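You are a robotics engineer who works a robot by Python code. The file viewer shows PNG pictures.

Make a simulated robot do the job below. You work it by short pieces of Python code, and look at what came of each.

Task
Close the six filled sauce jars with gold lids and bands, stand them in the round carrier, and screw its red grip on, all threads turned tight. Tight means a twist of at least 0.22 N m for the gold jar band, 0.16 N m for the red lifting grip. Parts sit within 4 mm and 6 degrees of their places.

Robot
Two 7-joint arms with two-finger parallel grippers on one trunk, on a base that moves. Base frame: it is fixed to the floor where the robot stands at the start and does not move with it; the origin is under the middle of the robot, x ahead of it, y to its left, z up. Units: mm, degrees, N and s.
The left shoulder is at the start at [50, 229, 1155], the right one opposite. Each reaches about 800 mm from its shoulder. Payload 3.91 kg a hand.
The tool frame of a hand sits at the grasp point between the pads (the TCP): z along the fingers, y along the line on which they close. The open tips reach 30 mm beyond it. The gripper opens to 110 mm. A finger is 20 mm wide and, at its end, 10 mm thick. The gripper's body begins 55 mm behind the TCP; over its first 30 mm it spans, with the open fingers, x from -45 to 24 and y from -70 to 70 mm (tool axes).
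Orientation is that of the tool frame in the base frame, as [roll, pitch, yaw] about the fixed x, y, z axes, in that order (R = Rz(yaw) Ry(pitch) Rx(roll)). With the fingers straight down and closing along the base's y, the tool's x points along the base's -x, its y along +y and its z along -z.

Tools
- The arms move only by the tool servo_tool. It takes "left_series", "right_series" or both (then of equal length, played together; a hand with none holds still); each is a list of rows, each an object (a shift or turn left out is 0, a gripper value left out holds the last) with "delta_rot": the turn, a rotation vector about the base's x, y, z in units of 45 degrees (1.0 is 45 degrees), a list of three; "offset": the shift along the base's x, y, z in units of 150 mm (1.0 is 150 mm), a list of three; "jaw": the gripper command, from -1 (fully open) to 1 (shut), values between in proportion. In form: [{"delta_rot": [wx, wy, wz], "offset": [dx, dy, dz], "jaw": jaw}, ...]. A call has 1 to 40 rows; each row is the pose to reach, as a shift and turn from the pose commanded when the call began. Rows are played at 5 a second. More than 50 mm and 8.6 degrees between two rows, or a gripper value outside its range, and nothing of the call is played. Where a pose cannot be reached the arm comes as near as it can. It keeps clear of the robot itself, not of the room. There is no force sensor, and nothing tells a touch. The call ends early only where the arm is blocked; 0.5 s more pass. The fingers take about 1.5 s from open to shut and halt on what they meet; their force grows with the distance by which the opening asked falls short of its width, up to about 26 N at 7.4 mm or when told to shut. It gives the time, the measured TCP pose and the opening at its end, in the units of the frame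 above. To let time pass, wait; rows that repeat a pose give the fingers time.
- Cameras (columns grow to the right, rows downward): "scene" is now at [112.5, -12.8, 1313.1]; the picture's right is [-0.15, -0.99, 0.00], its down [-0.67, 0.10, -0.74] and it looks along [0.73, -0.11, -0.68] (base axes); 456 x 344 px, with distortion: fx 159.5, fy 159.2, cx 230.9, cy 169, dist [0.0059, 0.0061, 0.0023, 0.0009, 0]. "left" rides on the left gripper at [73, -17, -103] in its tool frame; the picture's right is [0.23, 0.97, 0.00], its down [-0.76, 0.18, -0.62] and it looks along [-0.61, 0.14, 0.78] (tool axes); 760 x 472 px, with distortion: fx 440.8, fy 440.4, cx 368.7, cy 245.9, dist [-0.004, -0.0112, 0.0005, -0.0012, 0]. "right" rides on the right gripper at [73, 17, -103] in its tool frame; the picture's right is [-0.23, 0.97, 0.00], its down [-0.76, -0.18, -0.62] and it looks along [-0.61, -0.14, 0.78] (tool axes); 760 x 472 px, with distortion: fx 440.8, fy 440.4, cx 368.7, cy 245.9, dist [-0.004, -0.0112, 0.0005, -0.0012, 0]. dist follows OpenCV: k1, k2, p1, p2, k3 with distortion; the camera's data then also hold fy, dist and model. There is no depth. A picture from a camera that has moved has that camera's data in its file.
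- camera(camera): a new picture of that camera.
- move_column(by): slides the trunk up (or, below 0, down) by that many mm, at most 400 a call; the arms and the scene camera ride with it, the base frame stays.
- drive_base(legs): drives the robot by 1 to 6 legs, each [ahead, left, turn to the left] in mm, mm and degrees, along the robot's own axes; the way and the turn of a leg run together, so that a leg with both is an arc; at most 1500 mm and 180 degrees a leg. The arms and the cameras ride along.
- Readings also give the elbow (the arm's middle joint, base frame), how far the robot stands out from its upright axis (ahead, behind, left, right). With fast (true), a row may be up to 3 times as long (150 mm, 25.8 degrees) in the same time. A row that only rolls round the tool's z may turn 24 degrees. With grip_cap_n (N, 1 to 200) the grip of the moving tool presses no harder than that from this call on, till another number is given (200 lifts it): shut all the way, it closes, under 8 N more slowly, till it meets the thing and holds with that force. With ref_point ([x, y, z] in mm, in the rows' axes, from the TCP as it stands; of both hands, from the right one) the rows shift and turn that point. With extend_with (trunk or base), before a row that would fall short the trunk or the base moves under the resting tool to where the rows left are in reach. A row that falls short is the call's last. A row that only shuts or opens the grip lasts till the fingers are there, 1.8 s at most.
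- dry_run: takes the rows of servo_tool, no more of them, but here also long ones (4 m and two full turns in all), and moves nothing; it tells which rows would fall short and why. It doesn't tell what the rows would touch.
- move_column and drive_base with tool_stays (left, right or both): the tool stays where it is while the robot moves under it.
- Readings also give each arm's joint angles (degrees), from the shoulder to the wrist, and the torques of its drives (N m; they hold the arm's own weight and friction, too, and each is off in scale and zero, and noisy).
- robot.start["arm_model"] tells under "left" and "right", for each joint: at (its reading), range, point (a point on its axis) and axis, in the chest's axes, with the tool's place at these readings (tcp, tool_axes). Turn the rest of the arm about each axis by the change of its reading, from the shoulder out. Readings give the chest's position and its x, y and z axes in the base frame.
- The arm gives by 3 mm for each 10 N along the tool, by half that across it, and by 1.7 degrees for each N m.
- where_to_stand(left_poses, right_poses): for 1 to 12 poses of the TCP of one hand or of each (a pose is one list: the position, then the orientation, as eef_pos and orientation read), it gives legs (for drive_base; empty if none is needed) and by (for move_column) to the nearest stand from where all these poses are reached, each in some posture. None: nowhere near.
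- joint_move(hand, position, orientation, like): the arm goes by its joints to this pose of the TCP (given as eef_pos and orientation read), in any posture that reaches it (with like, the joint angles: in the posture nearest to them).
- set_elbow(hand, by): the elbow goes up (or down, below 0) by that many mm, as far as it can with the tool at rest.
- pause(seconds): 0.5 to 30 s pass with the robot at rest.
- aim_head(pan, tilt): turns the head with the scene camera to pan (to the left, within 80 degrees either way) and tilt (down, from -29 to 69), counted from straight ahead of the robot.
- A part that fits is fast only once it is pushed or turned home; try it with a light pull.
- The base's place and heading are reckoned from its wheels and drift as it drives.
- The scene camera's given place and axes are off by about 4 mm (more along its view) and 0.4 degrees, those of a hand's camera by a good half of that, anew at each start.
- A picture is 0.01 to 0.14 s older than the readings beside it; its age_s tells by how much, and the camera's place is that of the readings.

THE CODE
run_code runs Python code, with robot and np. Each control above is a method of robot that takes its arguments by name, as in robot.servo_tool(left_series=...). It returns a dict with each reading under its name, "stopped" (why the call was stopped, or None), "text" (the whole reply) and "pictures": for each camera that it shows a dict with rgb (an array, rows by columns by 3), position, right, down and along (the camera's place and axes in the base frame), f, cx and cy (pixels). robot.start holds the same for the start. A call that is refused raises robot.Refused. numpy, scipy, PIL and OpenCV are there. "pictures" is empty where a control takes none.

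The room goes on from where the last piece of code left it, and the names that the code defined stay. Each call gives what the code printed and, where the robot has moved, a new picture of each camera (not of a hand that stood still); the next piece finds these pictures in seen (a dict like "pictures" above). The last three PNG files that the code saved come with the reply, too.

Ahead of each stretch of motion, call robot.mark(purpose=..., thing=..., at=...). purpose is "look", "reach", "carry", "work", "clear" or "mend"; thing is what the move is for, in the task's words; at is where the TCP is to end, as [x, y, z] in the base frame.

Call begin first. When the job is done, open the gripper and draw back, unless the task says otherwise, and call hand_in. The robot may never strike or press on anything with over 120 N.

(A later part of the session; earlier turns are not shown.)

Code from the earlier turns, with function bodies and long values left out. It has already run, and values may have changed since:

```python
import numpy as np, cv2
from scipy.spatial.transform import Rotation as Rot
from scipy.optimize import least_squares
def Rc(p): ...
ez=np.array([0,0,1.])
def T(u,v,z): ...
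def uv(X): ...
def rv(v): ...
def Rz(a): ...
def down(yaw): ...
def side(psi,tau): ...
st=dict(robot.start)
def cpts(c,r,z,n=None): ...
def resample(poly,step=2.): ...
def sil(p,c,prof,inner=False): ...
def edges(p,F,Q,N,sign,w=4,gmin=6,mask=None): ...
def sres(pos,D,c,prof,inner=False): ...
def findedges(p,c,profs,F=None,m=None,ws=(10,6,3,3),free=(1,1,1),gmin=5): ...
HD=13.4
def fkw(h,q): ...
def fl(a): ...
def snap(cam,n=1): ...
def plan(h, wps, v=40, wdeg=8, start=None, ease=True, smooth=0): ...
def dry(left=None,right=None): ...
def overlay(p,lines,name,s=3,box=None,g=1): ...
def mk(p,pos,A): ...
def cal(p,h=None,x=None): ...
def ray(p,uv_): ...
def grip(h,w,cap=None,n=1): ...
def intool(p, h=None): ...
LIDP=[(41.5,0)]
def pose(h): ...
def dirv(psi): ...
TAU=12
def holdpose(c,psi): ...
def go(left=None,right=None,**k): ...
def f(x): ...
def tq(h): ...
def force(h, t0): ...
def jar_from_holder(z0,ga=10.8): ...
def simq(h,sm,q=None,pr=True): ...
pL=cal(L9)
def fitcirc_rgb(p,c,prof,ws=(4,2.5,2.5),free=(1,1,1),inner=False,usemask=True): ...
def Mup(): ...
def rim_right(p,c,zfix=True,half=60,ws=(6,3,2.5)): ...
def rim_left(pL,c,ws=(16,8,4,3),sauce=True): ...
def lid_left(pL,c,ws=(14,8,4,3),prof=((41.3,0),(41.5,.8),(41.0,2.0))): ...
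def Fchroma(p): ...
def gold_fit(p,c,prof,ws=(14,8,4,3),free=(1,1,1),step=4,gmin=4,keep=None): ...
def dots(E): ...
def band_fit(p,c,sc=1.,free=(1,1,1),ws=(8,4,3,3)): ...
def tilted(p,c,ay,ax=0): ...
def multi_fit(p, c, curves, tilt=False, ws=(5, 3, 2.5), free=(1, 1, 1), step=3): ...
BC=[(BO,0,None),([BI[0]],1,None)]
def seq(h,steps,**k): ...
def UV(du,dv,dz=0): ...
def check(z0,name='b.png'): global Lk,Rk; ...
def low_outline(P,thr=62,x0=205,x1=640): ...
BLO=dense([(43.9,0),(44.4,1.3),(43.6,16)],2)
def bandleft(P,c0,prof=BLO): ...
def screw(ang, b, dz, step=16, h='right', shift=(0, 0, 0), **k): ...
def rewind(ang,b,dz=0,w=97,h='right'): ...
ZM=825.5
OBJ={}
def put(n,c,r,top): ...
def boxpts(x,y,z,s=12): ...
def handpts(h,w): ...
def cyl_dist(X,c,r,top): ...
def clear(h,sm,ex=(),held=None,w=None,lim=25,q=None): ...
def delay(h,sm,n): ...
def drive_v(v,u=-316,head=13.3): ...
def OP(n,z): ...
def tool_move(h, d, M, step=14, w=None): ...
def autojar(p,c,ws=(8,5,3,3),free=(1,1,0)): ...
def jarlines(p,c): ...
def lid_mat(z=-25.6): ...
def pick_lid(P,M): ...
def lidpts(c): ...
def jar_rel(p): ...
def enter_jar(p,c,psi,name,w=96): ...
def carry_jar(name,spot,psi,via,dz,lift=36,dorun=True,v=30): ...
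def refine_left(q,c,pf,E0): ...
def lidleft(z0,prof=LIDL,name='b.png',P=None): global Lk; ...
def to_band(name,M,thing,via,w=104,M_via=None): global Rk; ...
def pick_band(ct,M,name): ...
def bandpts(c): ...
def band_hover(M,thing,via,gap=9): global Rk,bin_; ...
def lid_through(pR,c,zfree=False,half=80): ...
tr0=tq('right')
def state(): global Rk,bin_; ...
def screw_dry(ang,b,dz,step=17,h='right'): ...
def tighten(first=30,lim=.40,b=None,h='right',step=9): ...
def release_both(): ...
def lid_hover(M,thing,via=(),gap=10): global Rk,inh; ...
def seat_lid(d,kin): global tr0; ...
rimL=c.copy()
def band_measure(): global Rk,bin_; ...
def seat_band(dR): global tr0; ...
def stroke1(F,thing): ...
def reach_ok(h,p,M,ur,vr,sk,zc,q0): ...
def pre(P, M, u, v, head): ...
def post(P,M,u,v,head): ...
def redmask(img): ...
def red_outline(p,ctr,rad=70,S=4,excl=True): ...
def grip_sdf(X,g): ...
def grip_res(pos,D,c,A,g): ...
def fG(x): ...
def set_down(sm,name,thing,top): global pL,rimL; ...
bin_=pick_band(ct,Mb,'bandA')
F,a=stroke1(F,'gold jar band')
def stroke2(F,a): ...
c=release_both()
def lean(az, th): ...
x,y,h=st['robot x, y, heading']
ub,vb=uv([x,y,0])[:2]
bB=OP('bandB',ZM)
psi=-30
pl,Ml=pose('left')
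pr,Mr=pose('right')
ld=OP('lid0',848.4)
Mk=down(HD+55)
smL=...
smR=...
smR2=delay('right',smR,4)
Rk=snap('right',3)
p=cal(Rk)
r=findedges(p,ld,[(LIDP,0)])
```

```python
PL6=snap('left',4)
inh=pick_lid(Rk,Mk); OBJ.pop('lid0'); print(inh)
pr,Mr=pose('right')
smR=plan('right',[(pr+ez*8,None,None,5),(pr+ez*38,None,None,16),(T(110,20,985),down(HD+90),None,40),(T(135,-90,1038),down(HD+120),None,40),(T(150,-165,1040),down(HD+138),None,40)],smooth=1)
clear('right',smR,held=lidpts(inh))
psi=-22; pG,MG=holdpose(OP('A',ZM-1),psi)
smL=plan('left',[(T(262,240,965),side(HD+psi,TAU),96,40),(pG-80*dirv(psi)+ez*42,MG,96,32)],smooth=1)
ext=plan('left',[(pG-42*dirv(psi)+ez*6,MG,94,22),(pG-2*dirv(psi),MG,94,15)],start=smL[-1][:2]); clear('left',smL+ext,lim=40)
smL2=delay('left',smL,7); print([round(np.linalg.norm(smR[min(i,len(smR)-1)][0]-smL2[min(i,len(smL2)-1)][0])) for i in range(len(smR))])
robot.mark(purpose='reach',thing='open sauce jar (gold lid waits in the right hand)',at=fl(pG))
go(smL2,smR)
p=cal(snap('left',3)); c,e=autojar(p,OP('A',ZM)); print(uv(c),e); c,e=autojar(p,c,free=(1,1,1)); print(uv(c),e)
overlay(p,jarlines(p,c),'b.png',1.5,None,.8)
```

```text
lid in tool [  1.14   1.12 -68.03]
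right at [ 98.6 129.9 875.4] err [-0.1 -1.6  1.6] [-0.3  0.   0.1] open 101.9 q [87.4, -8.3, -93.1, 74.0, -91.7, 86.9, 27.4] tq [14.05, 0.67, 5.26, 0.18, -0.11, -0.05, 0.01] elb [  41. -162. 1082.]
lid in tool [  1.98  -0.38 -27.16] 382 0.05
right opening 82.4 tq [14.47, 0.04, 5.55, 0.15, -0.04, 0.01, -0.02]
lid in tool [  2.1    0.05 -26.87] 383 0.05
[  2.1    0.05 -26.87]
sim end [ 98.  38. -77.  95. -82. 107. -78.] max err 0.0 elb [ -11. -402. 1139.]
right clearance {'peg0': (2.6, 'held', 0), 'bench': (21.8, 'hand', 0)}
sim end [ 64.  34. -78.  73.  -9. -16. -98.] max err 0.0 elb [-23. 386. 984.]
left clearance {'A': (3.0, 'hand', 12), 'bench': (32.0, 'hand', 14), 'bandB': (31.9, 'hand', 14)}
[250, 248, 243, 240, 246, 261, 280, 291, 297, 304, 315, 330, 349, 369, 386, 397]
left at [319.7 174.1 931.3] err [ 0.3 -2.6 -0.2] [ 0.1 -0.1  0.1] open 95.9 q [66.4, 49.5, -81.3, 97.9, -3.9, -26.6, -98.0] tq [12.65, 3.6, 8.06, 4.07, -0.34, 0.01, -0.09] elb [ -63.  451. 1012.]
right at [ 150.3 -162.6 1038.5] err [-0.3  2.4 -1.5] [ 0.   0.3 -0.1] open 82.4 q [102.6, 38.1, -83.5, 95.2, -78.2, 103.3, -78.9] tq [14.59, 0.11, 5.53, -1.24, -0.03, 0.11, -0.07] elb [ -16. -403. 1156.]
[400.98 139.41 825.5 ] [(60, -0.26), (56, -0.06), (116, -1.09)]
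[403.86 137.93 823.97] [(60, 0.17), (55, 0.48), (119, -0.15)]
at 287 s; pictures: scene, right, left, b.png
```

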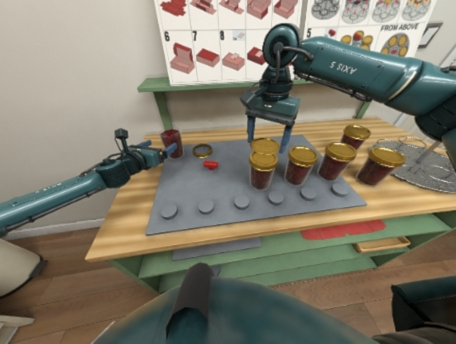

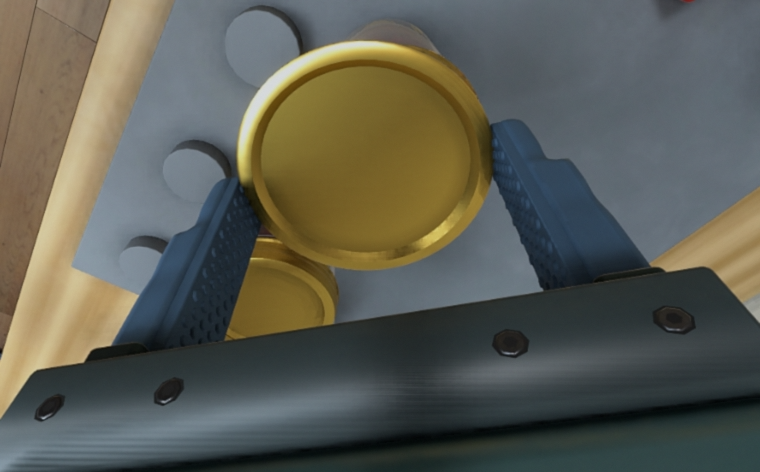

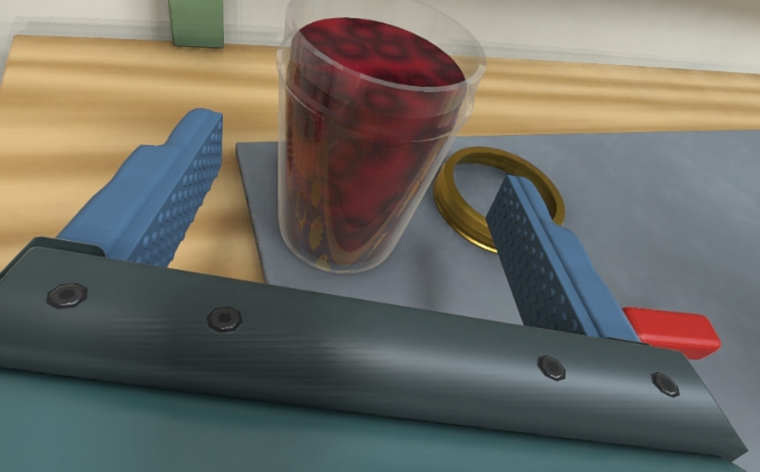

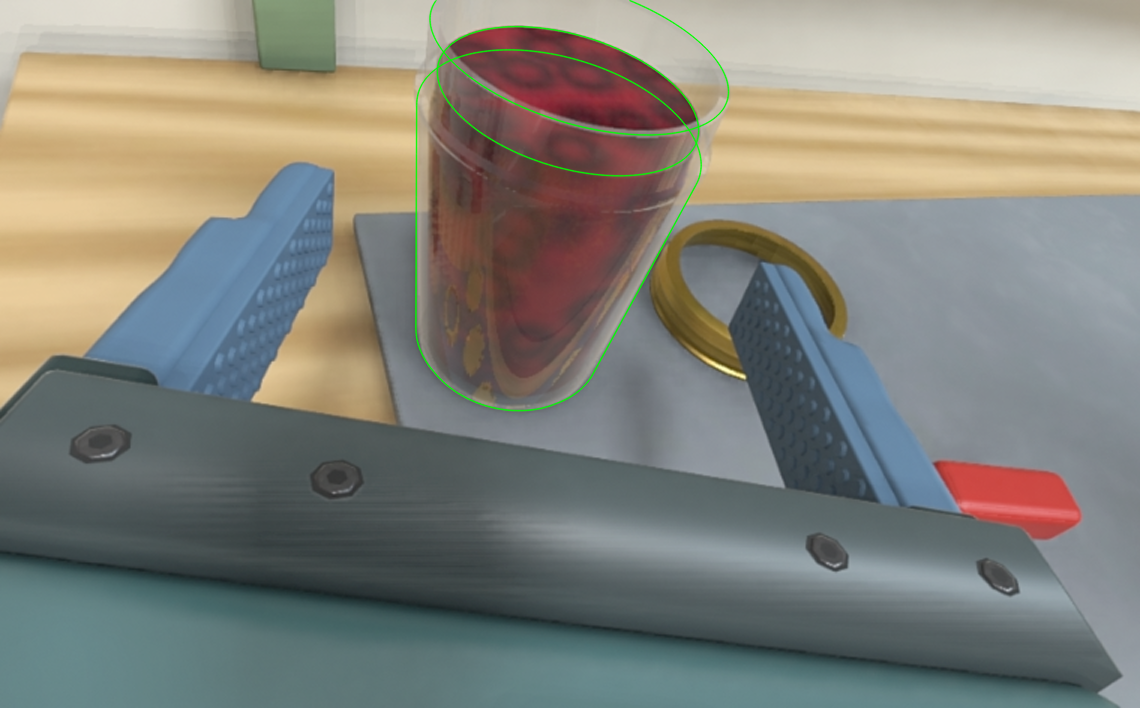

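```python
PL7=snap('left',4)
put('A',c,44,948)
robot.mark(purpose='reach',thing='open sauce jar',at=fl(holdpose(c,psi)[0]))
rl=enter_jar(p,c-2*dirv(psi)+ez*2,psi,'A',w=94)
if abs(rl[1])<3.5 and 3<rl[0]<17 and 54<rl[2]<61:
    grip('left',0,200); psi=-30
    sm,pe,Me,rl=carry_jar('A',T(175,-40,0),psi,[(265,112,-26),(190,35,-30)],0,lift=36); dry(left=sm)
```

```text
sim end [ 65.  33. -79.  73.  -9. -17. -97.] max err 0.0 elb [-20. 383. 986.]
left clearance {}
left at [392.6 144.  890.4] err [-0.1  1.5 -0. ] [ 0.1 -0.1  0.2] open 93.9 q [64.6, 33.6, -79.3, 73.4, -9.7, -17.4, -96.2] tq [15.21, 1.93, 7.28, 4.01, -0.14, -0.21, 0.01] elb [-18. 386. 986.]
rim rel. TCP (along, left, up) [ 9.03 -0.35 57.68] (48, 36, 0.06)
left opening 78.3 tq [15.09, 4.05, 7.74, 3.3, -0.12, -0.25, -0.06]
held rim [ 8.79 -0.3  57.69] (47, 37, 0.07)
sim end [ 56.  28. -88. 115. -18. -57. -98.] max err 0.0 elb [-28. 356. 942.]
left clearance {'grip': (22.6, 'held', 9), 'peg1': (13.3, 'hand', 17)}
18
every row is in reach
at 290 s; pictures: scene, left
```

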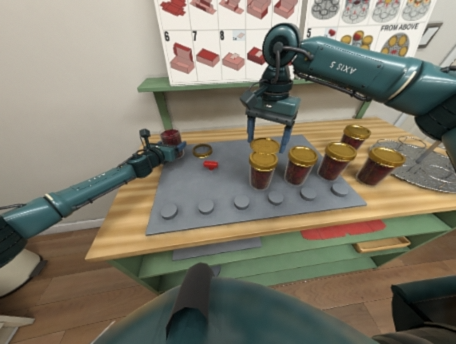

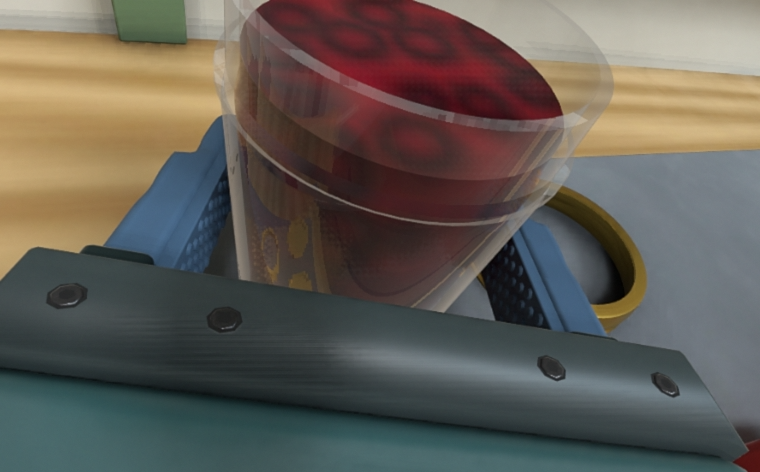

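```python
Lk=set_down(sm,'A','open sauce jar',0)
d,kin=lid_hover(down(HD+150),'gold lid'); print(d,kin)
```

```text
left at [167.9 -34.  890.9] err [ 0.1  1.7 -0.3] [0.3 0.5 0. ] open 78.3 q [56.9, 27.9, -88.2, 115.3, -17.5, -57.8, -98.2] tq [13.12, 0.1, 9.7, 6.74, -1.87, 0.2, 0.0] elb [-27. 354. 944.]
left at [165.9 -33.5 890.3] eul [-179.8  -78.1  -16.7] open 78.3 q7 -97.6 tq [9.49, -0.86, 5.67, 5.16, -0.44, 0.35, -0.18]
F [-0.43  3.16  9.34]
rim [173.65 -39.58 947.18] [ 9.77 -1.12 57.07] (53, 28, 0.09)
lid in hand [  2.07   0.11 -26.54] (329, 0.07)
sim end [ 98.  17. -87.  82. -84.  96. -85.] max err 0.0 elb [  34. -303. 1139.]
right clearance {'A': (3.2, 'hand', 8)}
right at [175.3 -40.3 985.1] err [ 0.2 -0.5  0.7] [0.2 0.2 0.2] open 82.4 q [98.0, 17.9, -87.1, 82.7, -82.9, 96.1, -84.6] tq [15.27, 1.02, 5.53, -0.35, -0.07, -0.08, 0.04] elb [  33. -305. 1139.]
kin lid - rim [ 0.02 -0.45 10.7 ]
part - rim (uv) [-1.39  0.33 10.72] first [-1.67  0.59 10.89] 94 0.05
[-1.43 -0.   10.72] [ 0.13 -0.43 10.7 ]
at 296 s; pictures: scene, right, left, b.png
```

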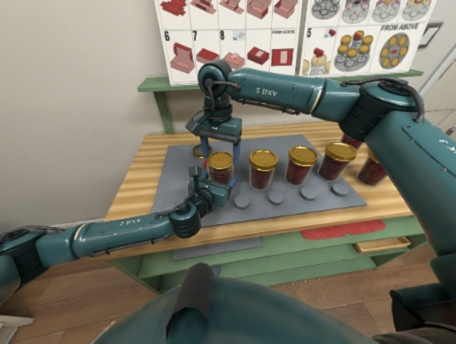

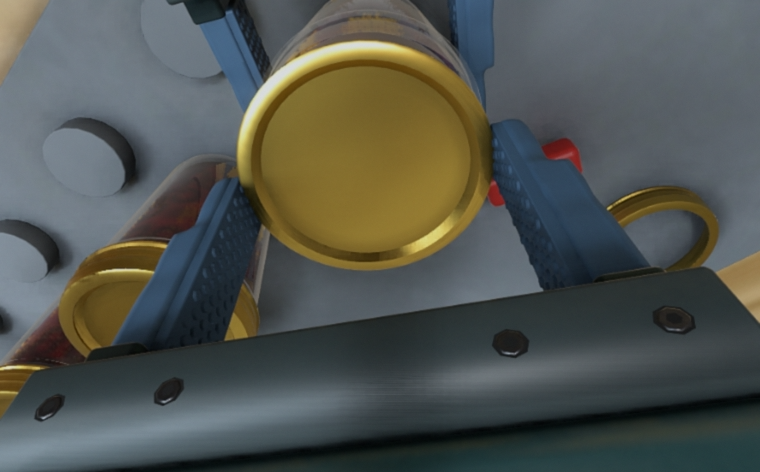

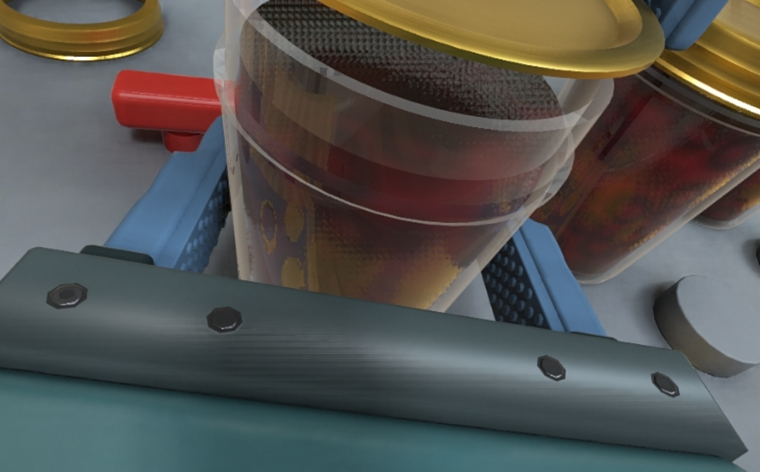

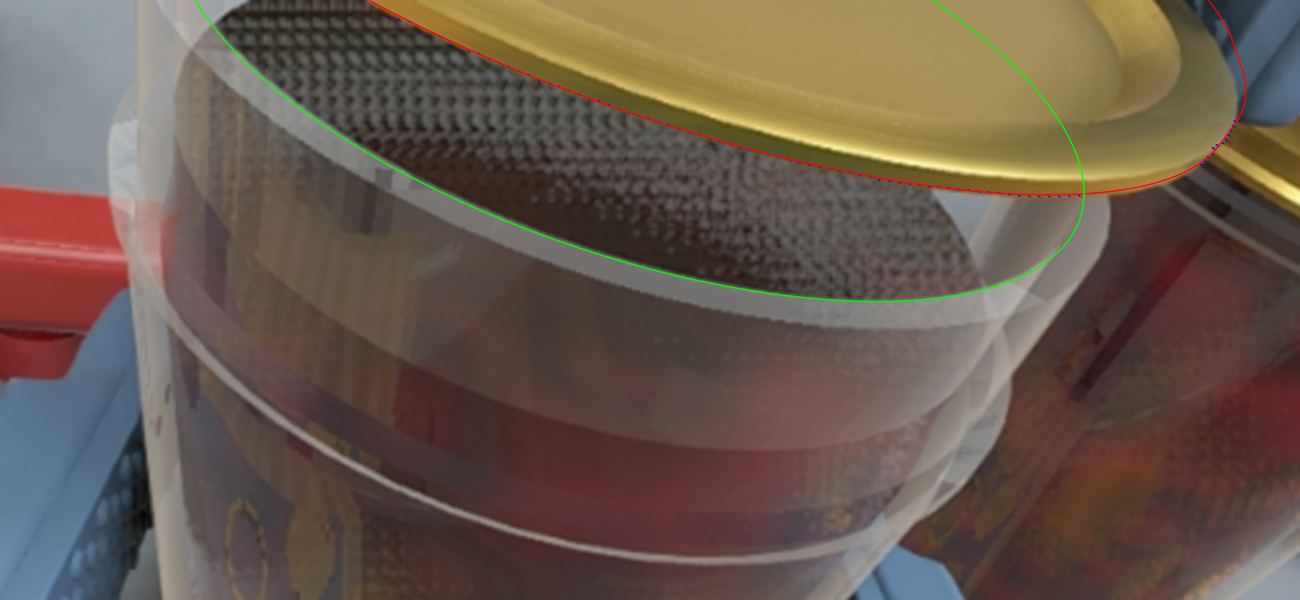

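```python
RH6=snap('right',4)
d=seat_lid(d,kin); print(d)
```

```text
right at [174.  -39.8 979. ] eul [179.7  -0.2 163.5] open 82.4 tq [13.71, 1.06, 4.87, -0.22, -0.01, 0.06, 0.01]
part - rim (uv) [-1.33 -0.54  4.3 ] first [-0.57 -1.17  3.75] 109 0.08
right at [175.7 -39.6 977.5] eul [179.   -0.1 163.8] open 81.7 tq [10.0, 0.62, 1.96, -1.02, -0.76, -0.41, 0.14]
F [-4.59 -1.06  9.88]
part - rim (uv) [-0.27 -2.31  2.67] first [ 0.12 -2.66  2.37] 115 0.11
[ 0.27 -2.31  2.67]
at 298 s; pictures: scene, right, b.png
```

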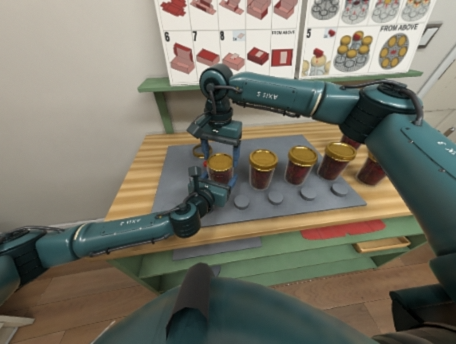

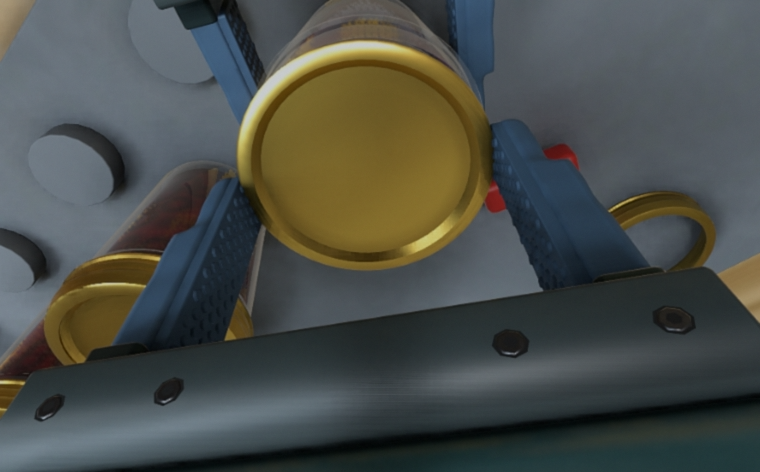

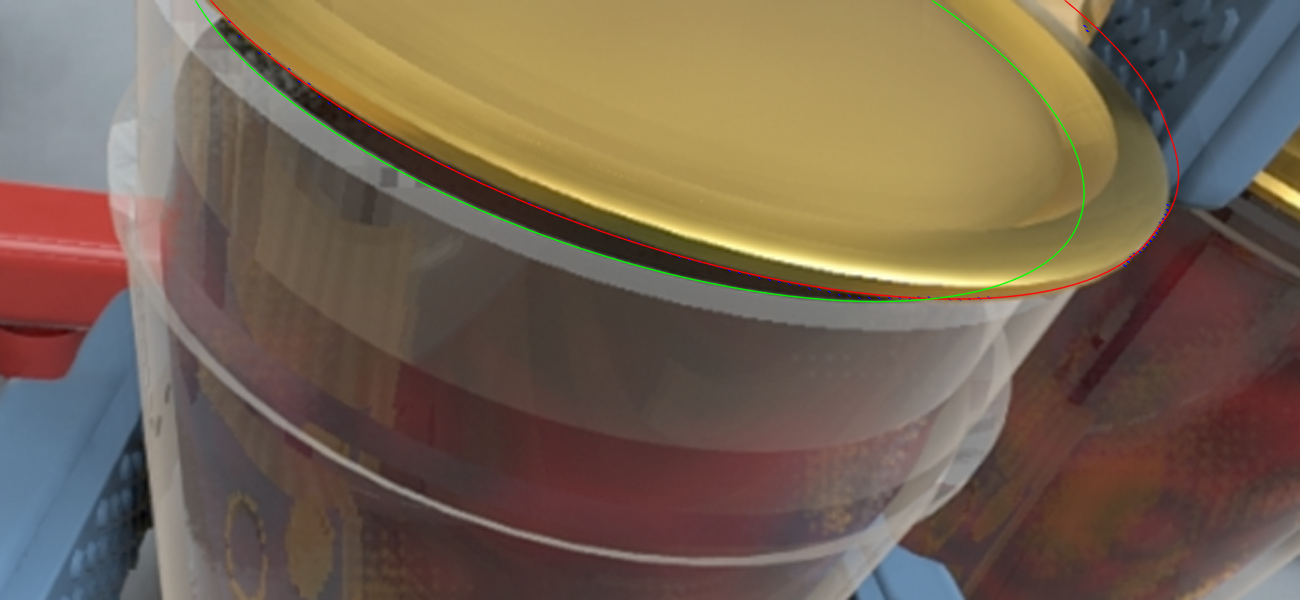

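```python
robot.mark(purpose='mend',thing='gold lid',at=fl(pose('right')[0]+UV(.5,2,-3)))
seq('right',[ez*4.5+UV(.2,.6),ez*5+UV(.5,1.8)]); print('F',force('right',tr0))
inh,e=fitcirc_rgb(intool(snap('right',2)),inh,LIDP,ws=(2.5,2)); print('lid in hand',inh,e)
d=lidleft(3.5); p0,M0=pose('right'); kin=p0+M0@(inh*[1,-1,-1])-ez*1.5-rimL-UV(-.3,.8,-.8); print('kin',uv(kin)-uv(np.zeros(3)))
```

```text
right at [177.  -38.9 976.4] eul [179.6  -0.1 163.6] open 82.3 tq [16.25, 0.06, 5.43, -0.79, -0.03, -0.06, 0.03]
F [-0.56 -0.55 -3.29]
lid in hand [  2.22   0.11 -25.92] (311, 0.05)
part - rim (uv) [ 1.01 -0.6  -0.41] first [ 1.31 -0.46 -0.48] 138 0.08
kin [1.73 1.08 2.57]
at 298 s; pictures: scene, b.png
```

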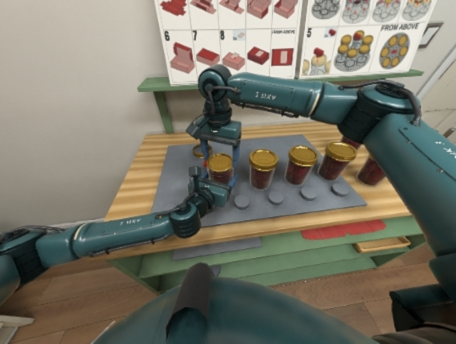

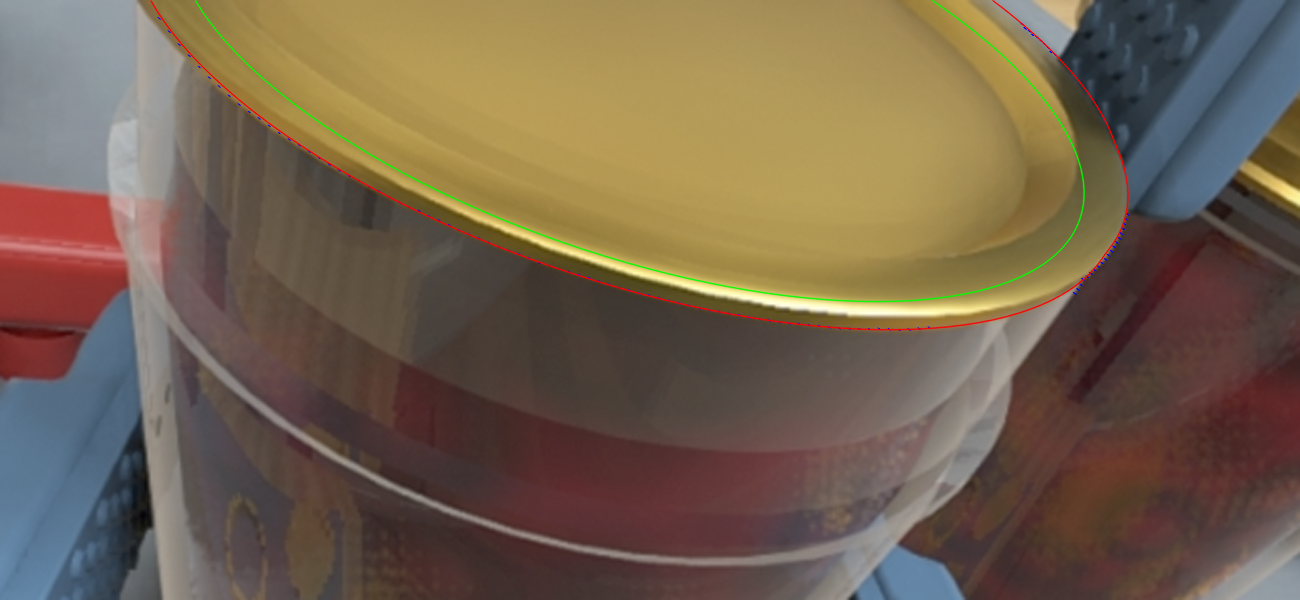

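```python
TH=38; OB=np.array([12,0,-33.])
def inlevel(p,th=TH):
    q=intool(p); A=rv([0,-np.radians(th),0]); return mk(q,A@q['position'],Rc(q)@A.T)
print(rv([0,-np.radians(TH),0]))
def tcp_for(c,az,ob=OB): return c-Rz(HD+az)@ob
# far band from this stand's pictures
for P in (RH6,PL7,PL6):
    try:
        c,e,_=band_fit(cal(P),OP('bandB',ZM),.995,free=(1,1,0),ws=(12,8,4,3)); print(uv(c),e)
    except Exception as ex: print(ex)
AZ=33; bB=OP('bandB',ZM); Mb=lean(AZ,TH); g=tcp_for(bB,AZ); p0,M0=pose('right')
s1=plan('right',[(p0+ez*38,None,96,18),(T(270,-20,1010),lean(90,16),104,36),(g+ez*58-dirv(AZ)*8,Mb,104,30)],smooth=1,wdeg=8.3)
s2=plan('right',[(g,Mb,104,15)],start=s1[-1][:2]); print(len(s1)); clear('right',s1+s2,ex=('bandB',),lim=40); dry(right=s1+s2)
for az in (70,90,110,125):
    tg=tcp_for(rimL+ez*8,az); s3=plan('right',[(g+ez*40,Mb,88,20),(T(270,-20,1015),lean((AZ+az)/2,TH),88,36),(tg+ez*28,lean(az,TH),88,30),(tg-ez*17,lean(az,TH),88,12)],smooth=1,start=s2[-1][:2])
    qs=simq('right',s1+s2+s3,pr=False); print(az,len(s3),qs[-1][0].round(),round(max(e for _,e in qs),1),uv(fkw('right',qs[-1][0])[2][3]).round())
    X=s3[-1][0]+handpts('right',98)@s3[-1][1].T; pl,Ml=pose('left'); Y=pl+handpts('left',79)@Ml.T
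    print('  hand-hand',np.linalg.norm(X[:,None]-Y[None],axis=2).min().round(1),'jar B',cyl_dist(X,*OBJ['B']).min().round(1))
```

```text
[[ 0.79 -0.   -0.62]
 [ 0.    1.   -0.  ]
 [ 0.62  0.    0.79]]
[404.95  25.07 825.5 ] (176, 0.25)
[405.72  22.97 825.5 ] (208, 0.33)
[402.75  26.12 825.5 ] (194, 0.37)
19
sim end [ 81.  -3. -89.  29. -96.  45.   0.] max err 0.0 elb [  40. -190. 1048.]
right clearance {'B': (27.4, 'forearm', 24), 'A': (2.8, 'hand', 0), 'bench': (3.2, 'hand', 24), 'grip': (19.0, 'hand', 24)}
every row is in reach
70 16 [ 89.  42. -84. 106. -85.  57.  -7.] 0.0 [ -21. -420. 1095.]
  hand-hand 17.4 jar B 36.2
90 16 [ 84.  38. -78.  95. -72.  68. -37.] 0.0 [  -9. -403. 1075.]
  hand-hand 18.0 jar B 36.5
110 17 [ 83.  31. -74.  82. -65.  82. -60.] 0.0 [   9. -371. 1067.]
  hand-hand 26.8 jar B 36.2
125 19 [ 83.  24. -73.  71. -63.  93. -76.] 0.0 [  24. -339. 1067.]
  hand-hand 35.1 jar B 36.4
at 298 s; pictures: scene
```

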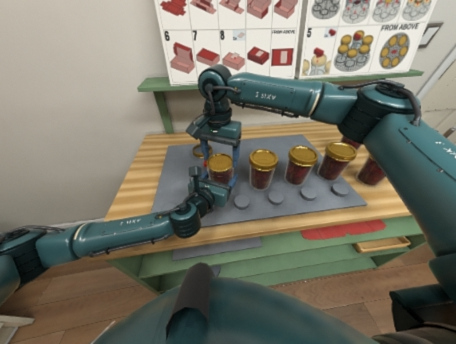

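```python
put('bandB',T(405,25,0),45,845); bB=OP('bandB',ZM); g=tcp_for(bB,AZ)
s1=plan('right',[(p0+ez*38,None,96,18),(T(270,-20,1010),lean(90,16),104,36),(g+ez*58-dirv(AZ)*8,Mb,104,30)],smooth=1,wdeg=8.3)
s2=plan('right',[(g,Mb,104,15)],start=s1[-1][:2])
qs=simq('right',s1,pr=False); b=clear('right',s1[4:]+s2,ex=('bandB',),lim=60,q=qs[3][0])
if b.get('A',(99,))[0]>20:
    robot.mark(purpose='clear',thing='gold lid',at=fl(pose('right')[0]+ez*35)); grip('right',96); print(lidleft(0))
    robot.mark(purpose='reach',thing='gold jar band',at=fl(g)); go(right=s1)
    Rk=snap('right',3); p=cal(Rk); c,e,_=band_fit(p,bB,.995,ws=(14,8,4,3)); print('band',uv(c),e)
    pR=inlevel(Rk); ct,e,_=band_fit(pR,Rz(-HD-AZ)@(c-p['tcp_c']),.995); print('in level frame',ct,e)
    overlay(pR,[(sil(pR,ct,pr_,i),(255,0,0)) for pr_,i,_ in BC],'a.png',1.5,None,.8)
```

```text
sim end [ 81.  -2. -90.  32. -97.  45.   2.] max err 0.0 elb [  40. -197. 1048.]
right clearance {'B': (26.6, 'forearm', 20), 'A': (21.0, 'hand', 6), 'bench': (3.2, 'hand', 20), 'grip': (17.9, 'hand', 20)}
right opening 96.3 tq [15.86, 0.79, 5.65, -0.34, 0.03, 0.06, 0.02]
part - rim (uv) [ 0.55 -1.76 -1.27] first [ 0.19  0.11 -0.31] 201 0.15
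[ 0.95 -1.59 -1.27]
right at [386.6  14.9 916.7] err [-1.7  0.4  0.2] [ 0.1 -0.   0.1] open 104.4 q [86.7, 3.2, -89.6, 43.0, -97.7, 49.9, 8.8] tq [18.88, 0.61, 3.88, 0.42, -0.19, -0.7, 0.0] elb [  43. -222. 1080.]
band [402.82  24.62 826.2 ] (552, 0.29)
in level frame [ 18.77  -0.42 -90.48] (541, 0.26)
at 303 s; pictures: scene, right, b.png, a.png
```

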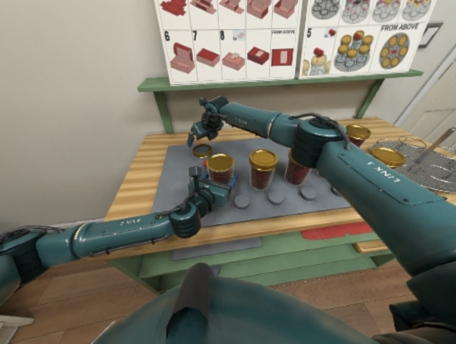

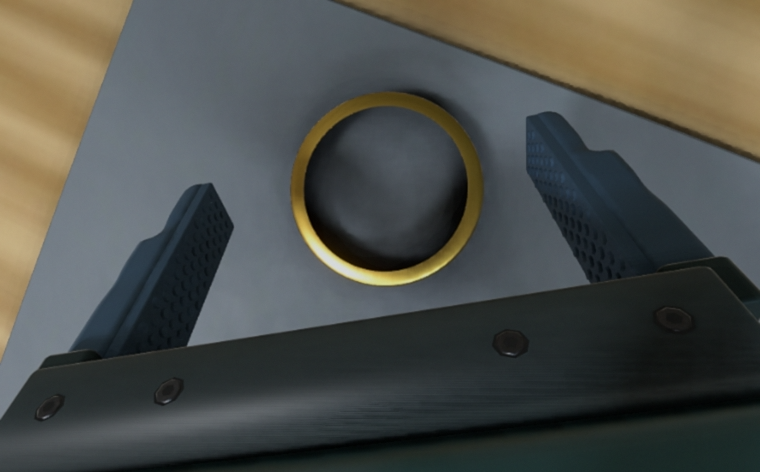

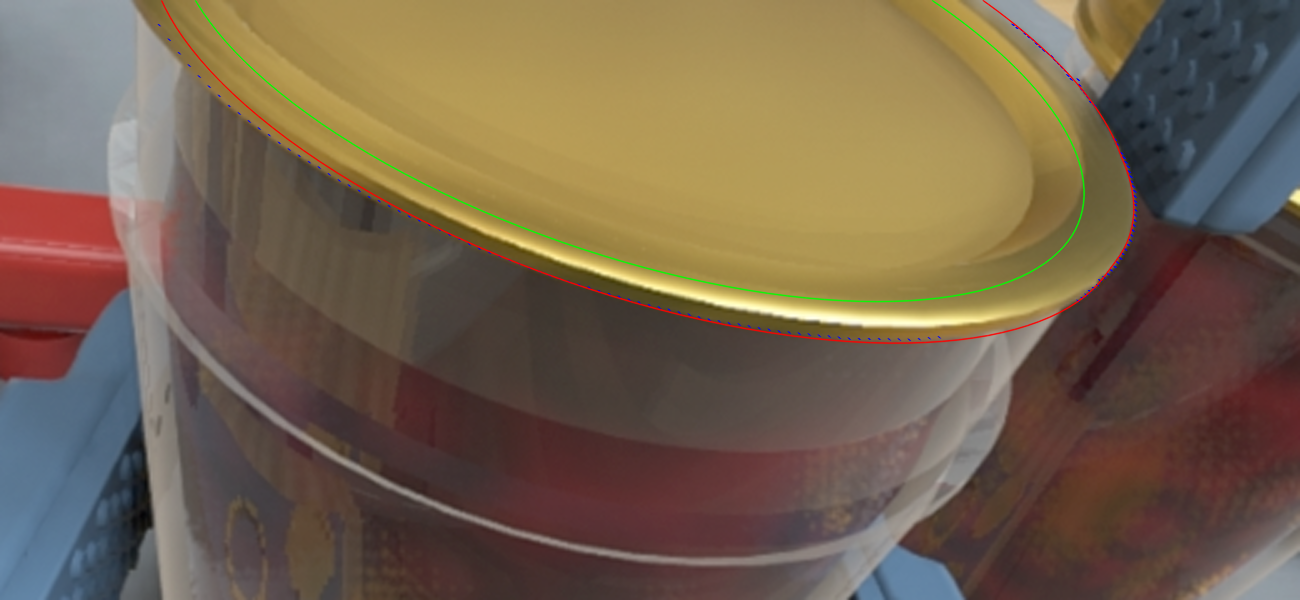

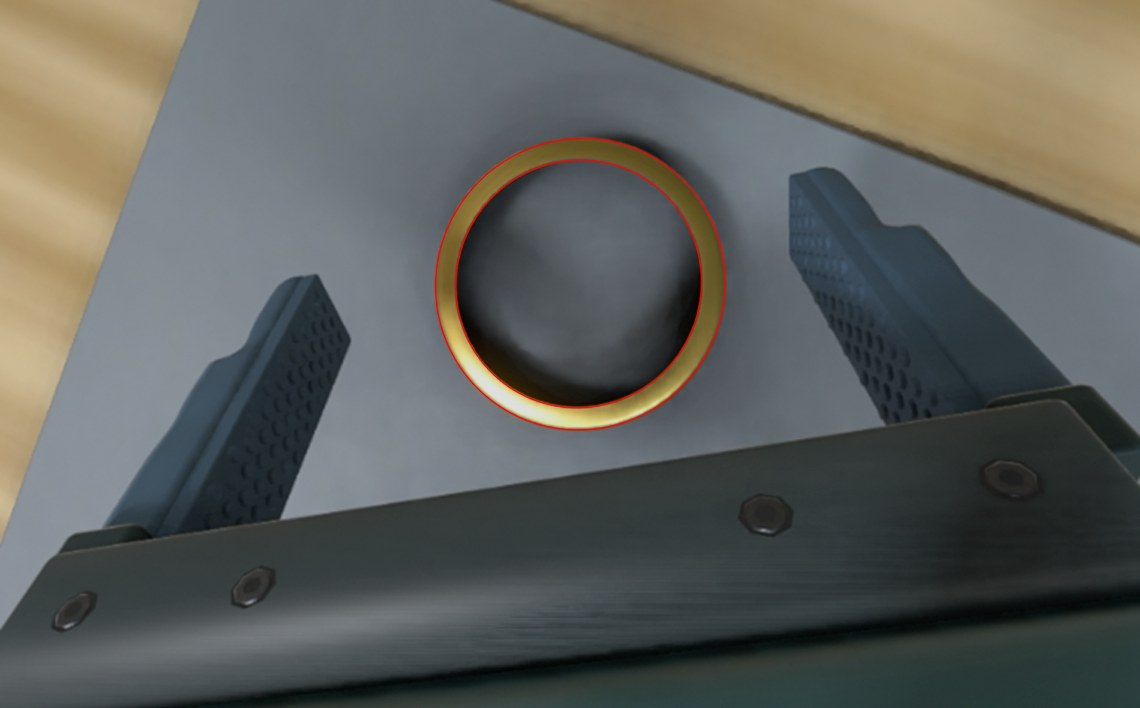

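```python
p0,M0=pose('right'); dd=Rz(HD+AZ)@(ct-np.array([12,0,-33.3]))
go(right=plan('right',[(p0+dd,Mb,None,14)],start=(p0,M0)))
Rk=snap('right',3); pR=inlevel(Rk); c,e,_=band_fit(pR,[12,0,-33.3],.995); print('at grip height',c,e)
x,e,_=multi_fit(pR,c,BC,True); print(x,e)
overlay(pR,[(sil(pR,c,pr_,i),(255,0,0)) for pr_,i,_ in BC],'a.png',1.5,None,.8)
```

```text
right at [394.3  18.8 860.5] err [1.6 1.  1. ] [ 0.2 -0.1  0.1] open 104.0 q [80.9, -1.4, -89.5, 33.2, -97.2, 44.7, 2.6] tq [16.36, -0.1, 2.54, 0.79, -0.01, -0.39, 0.06] elb [  38. -201. 1047.]
at grip height [ 11.24   1.4  -34.28] (735, 0.16)
[ 11.01   1.25 -33.32   0.24] (488, 0.08)
at 305 s; pictures: scene, right, a.png
```

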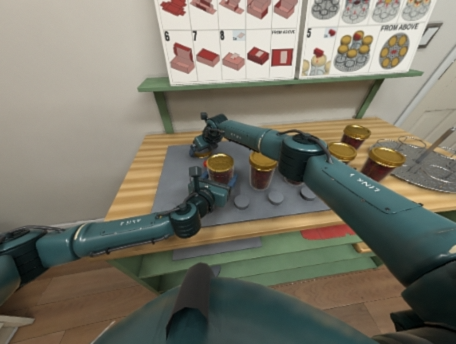

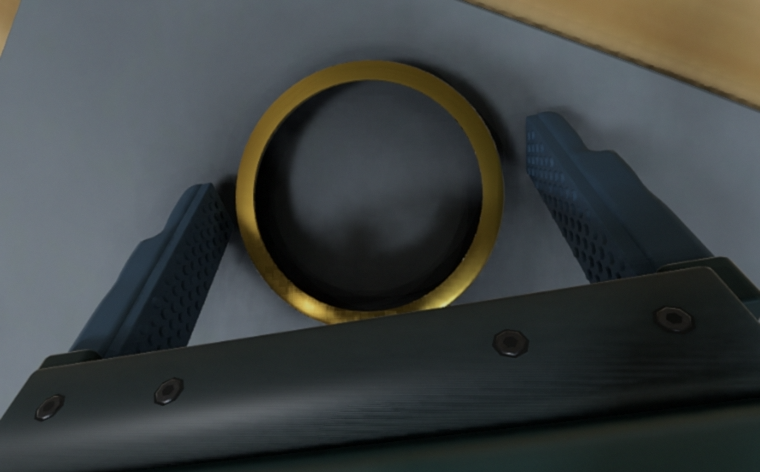

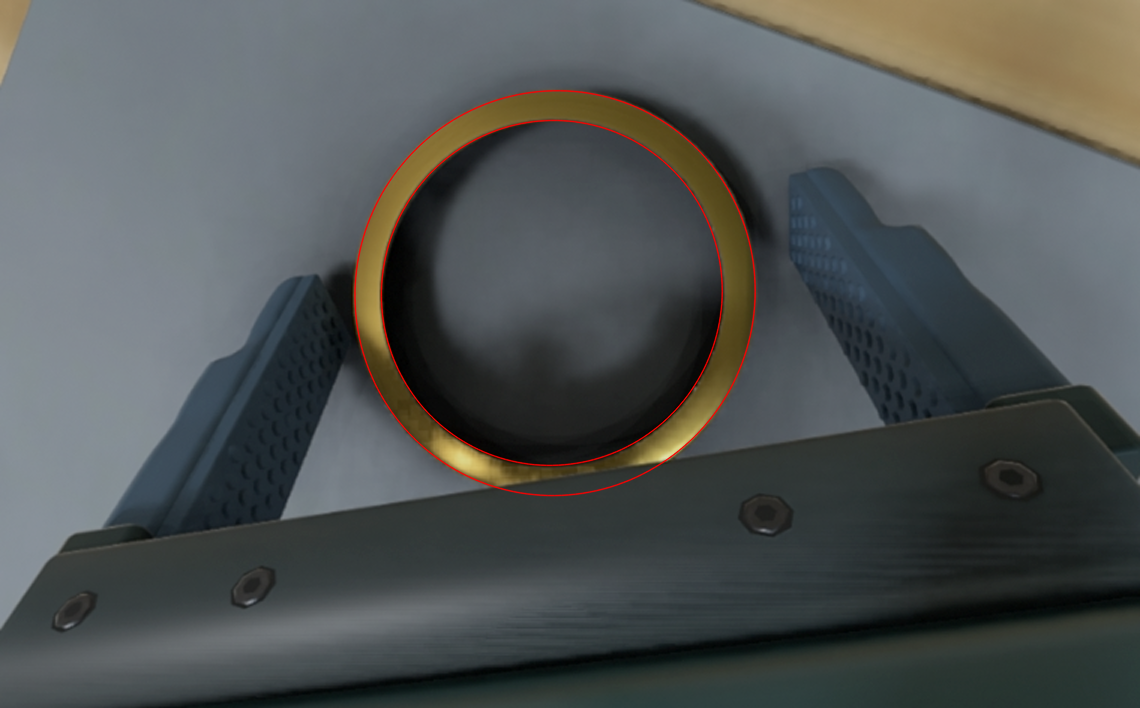

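```python
grip('right',0,200); OBJ.pop('bandB',None)
Rk=snap('right',3); pR=inlevel(Rk); c,e,_=band_fit(pR,[c[0],0,c[2]],.995); print('held',c,e)
x,e,_=multi_fit(pR,c,BC,True); print(x,e); bl=c.copy()
AZ2=120; M2=lean(AZ2,TH); p0,M0=pose('right'); gap=12
tg=tcp_for(rimL+UV(-.3,.8,-.8)+ez*(2.6+gap),AZ2,bl)
A_=rv([0,-np.radians(TH),0]); heldb=(np.vstack([cpts(bl,r_,bl[2]+z_,24) for r_,z_ in ((45,0),(40,0),(44,18))])@A_)*[1,-1,-1]
s3=plan('right',[(p0+ez*8,None,None,5),(p0+ez*50-dirv(AZ)*10,None,None,22),(T(310,-10,985),lean(65,TH),None,34),(T(230,-40,1022),lean(100,TH),None,34),(tg+ez*26,M2,None,30),(tg,M2,None,11)],smooth=1)
clear('right',s3,held=heldb,lim=40); print(len(s3)); dry(right=s3)
pl,Ml=pose('left'); Y=pl+handpts('left',79)@Ml.T
print([round(np.linalg.norm((a+np.vstack([handpts('right',88),heldb])@b.T)[:,None]-Y[None],axis=2).min()) for a,b,_ in s3])
```

```text
right opening 87.7 tq [16.75, -0.88, 2.4, 0.57, -0.13, -0.2, -0.07]
held [ 11.13   0.37 -34.25] (716, 0.16)
[ 10.88   0.23 -33.18   0.21] (470, 0.07)
sim end [ 84.  26. -71.  74. -64.  92. -69.] max err 0.0 elb [  21. -346. 1074.]
right clearance {'B': (29.0, 'forearm', 0), 'A': (9.8, 'held', 18), 'grip': (21.4, 'hand', 0), 'bench': (7.4, 'hand', 0)}
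19
every row is in reach
[78, 79, 82, 88, 90, 90, 88, 78, 74, 73, 76, 80, 71, 59, 48, 38, 37, 38, 38]
at 306 s; pictures: scene, right
```

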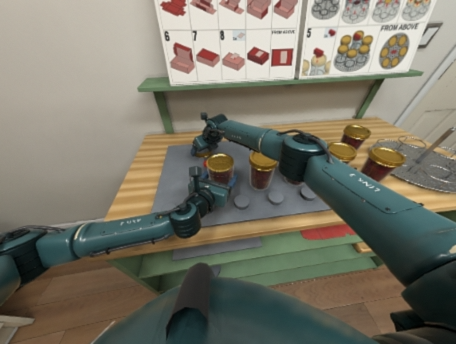

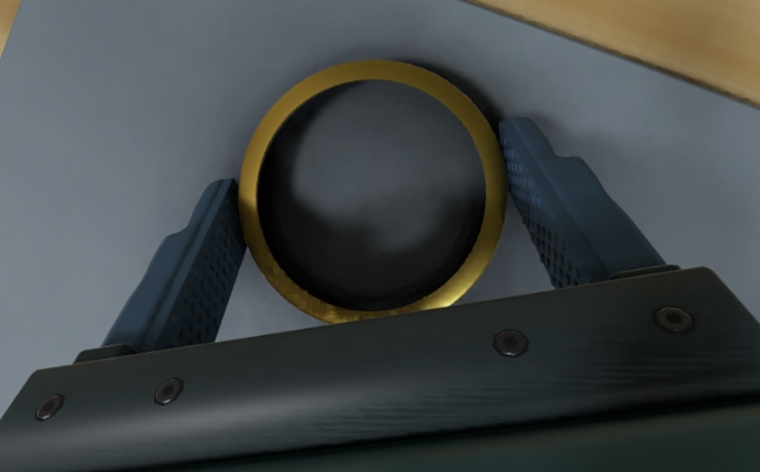

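```python
robot.mark(purpose='carry',thing='gold jar band',at=fl(tg-ez*24)); go(right=s3)
Rk=snap('right',4); pR=inlevel(Rk); x,e,_=multi_fit(pR,bl,BC,True); print('band',x,e)
p0,M0=pose('right'); Al=M0@np.diag([1,-1,-1.])@A_.T; print('level frame tilt',np.degrees(Al[:2,2]))
kin=Al.T@(rimL+UV(-.3,.8,-.8)+ez*1.5-p0); print('lid by kin',kin)
overlay(pR,[(sil(pR,x[:3],pr_,i),(255,0,0)) for pr_,i,_ in BC]+[(sil(pR,kin,LIDP),(0,255,0))],'a.png',3,(200,30,550,350),.8)
```

```text
right at [179.7 -49.  994. ] err [ 0.6 -0.6 -1.3] [-0.4 -0.3 -0.1] open 87.7 q [85.6, 26.4, -73.4, 74.3, -62.2, 90.5, -69.1] tq [16.47, 1.01, 5.55, 1.08, 0.56, -0.29, 0.03] elb [  21. -350. 1078.]
band [ 10.7    0.22 -33.27   0.88] (455, 0.15)
level frame tilt [-0.33  0.4 ]
lid by kin [ 12.39   0.4  -45.98]
at 310 s; pictures: scene, right, a.png
```

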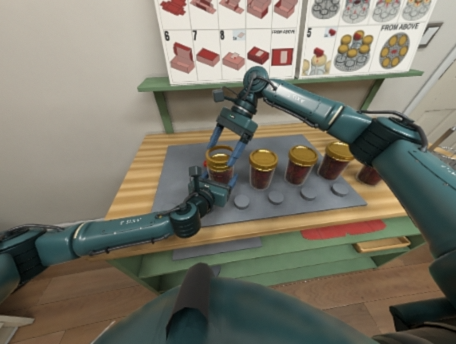

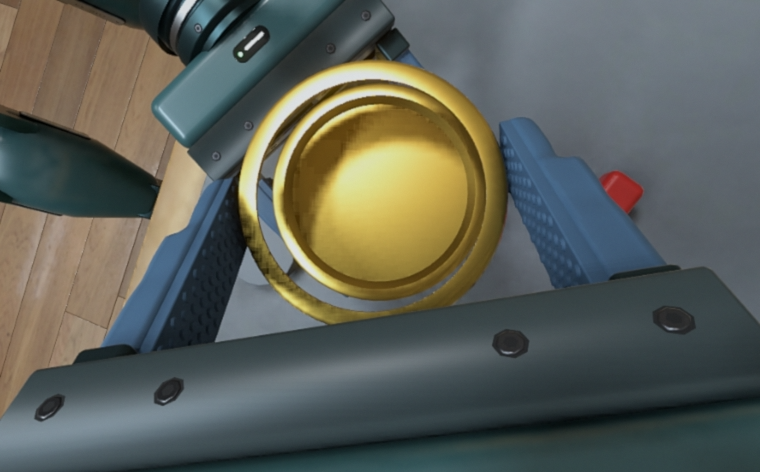

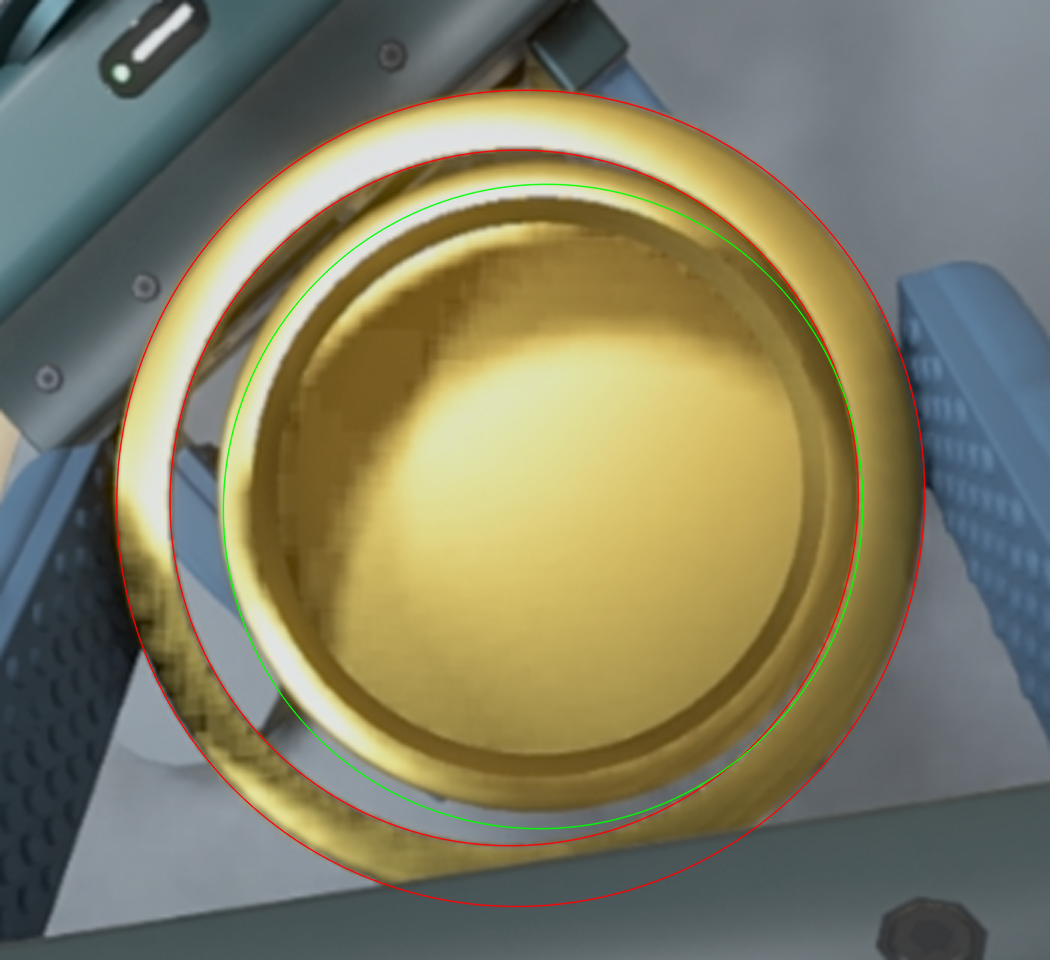

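```python
def lid_level(pR,c0,xb):
    hole=sil(pR,xb,BC[1][0],1).astype('f4'); c=np.array(c0,float)
    for w in (4,2.5,2):
        Q,N=resample(sil(pR,c,LIDP),3); k=np.array([cv2.pointPolygonTest(hole,(float(a),float(b)),True)>w+1 for a,b in Q])
        E=edges(pR,Fchroma(pR),Q[k],N[k],-1,w,5); D=ray(pR,E)
        r=least_squares(lambda y:np.r_[sres(pR['position'],D,y,LIDP),(y[2]-c0[2])*.3],c,loss='cauchy',f_scale=.2); c=r.x
    return c,(len(E),round(float(np.median(np.abs(r.fun))),2)),E
cl,e,E=lid_level(pR,kin+[2.6,.3,0],x[:3]); print('lid',cl,e)
overlay(pR,[(sil(pR,cl,LIDP),(0,255,0))],'a.png',3,(200,30,550,350),.8)
dR=Al@(x[:3]*[1,1,0]+[0,0,bl[2]]-cl); print('band - lid (uv)',uv(dR)-uv(np.zeros(3)))
Lk=snap('left',3); q=mk(Lk,pL['position'],Rc(pL))
overlay(q,[(sil(q,rimL+dR+ez*1.5,BLO),(255,0,0)),(sil(q,rimL+ez*(dR[2]+1.5),BLO),(0,255,0))],'b.png',2,(150,0,760,250),.8)
```

```text
lid [ 14.95   0.09 -43.56] (137, 0.08)
band - lid (uv) [ 1.97 -3.68  9.35]
at 310 s; pictures: a.png, b.png
```

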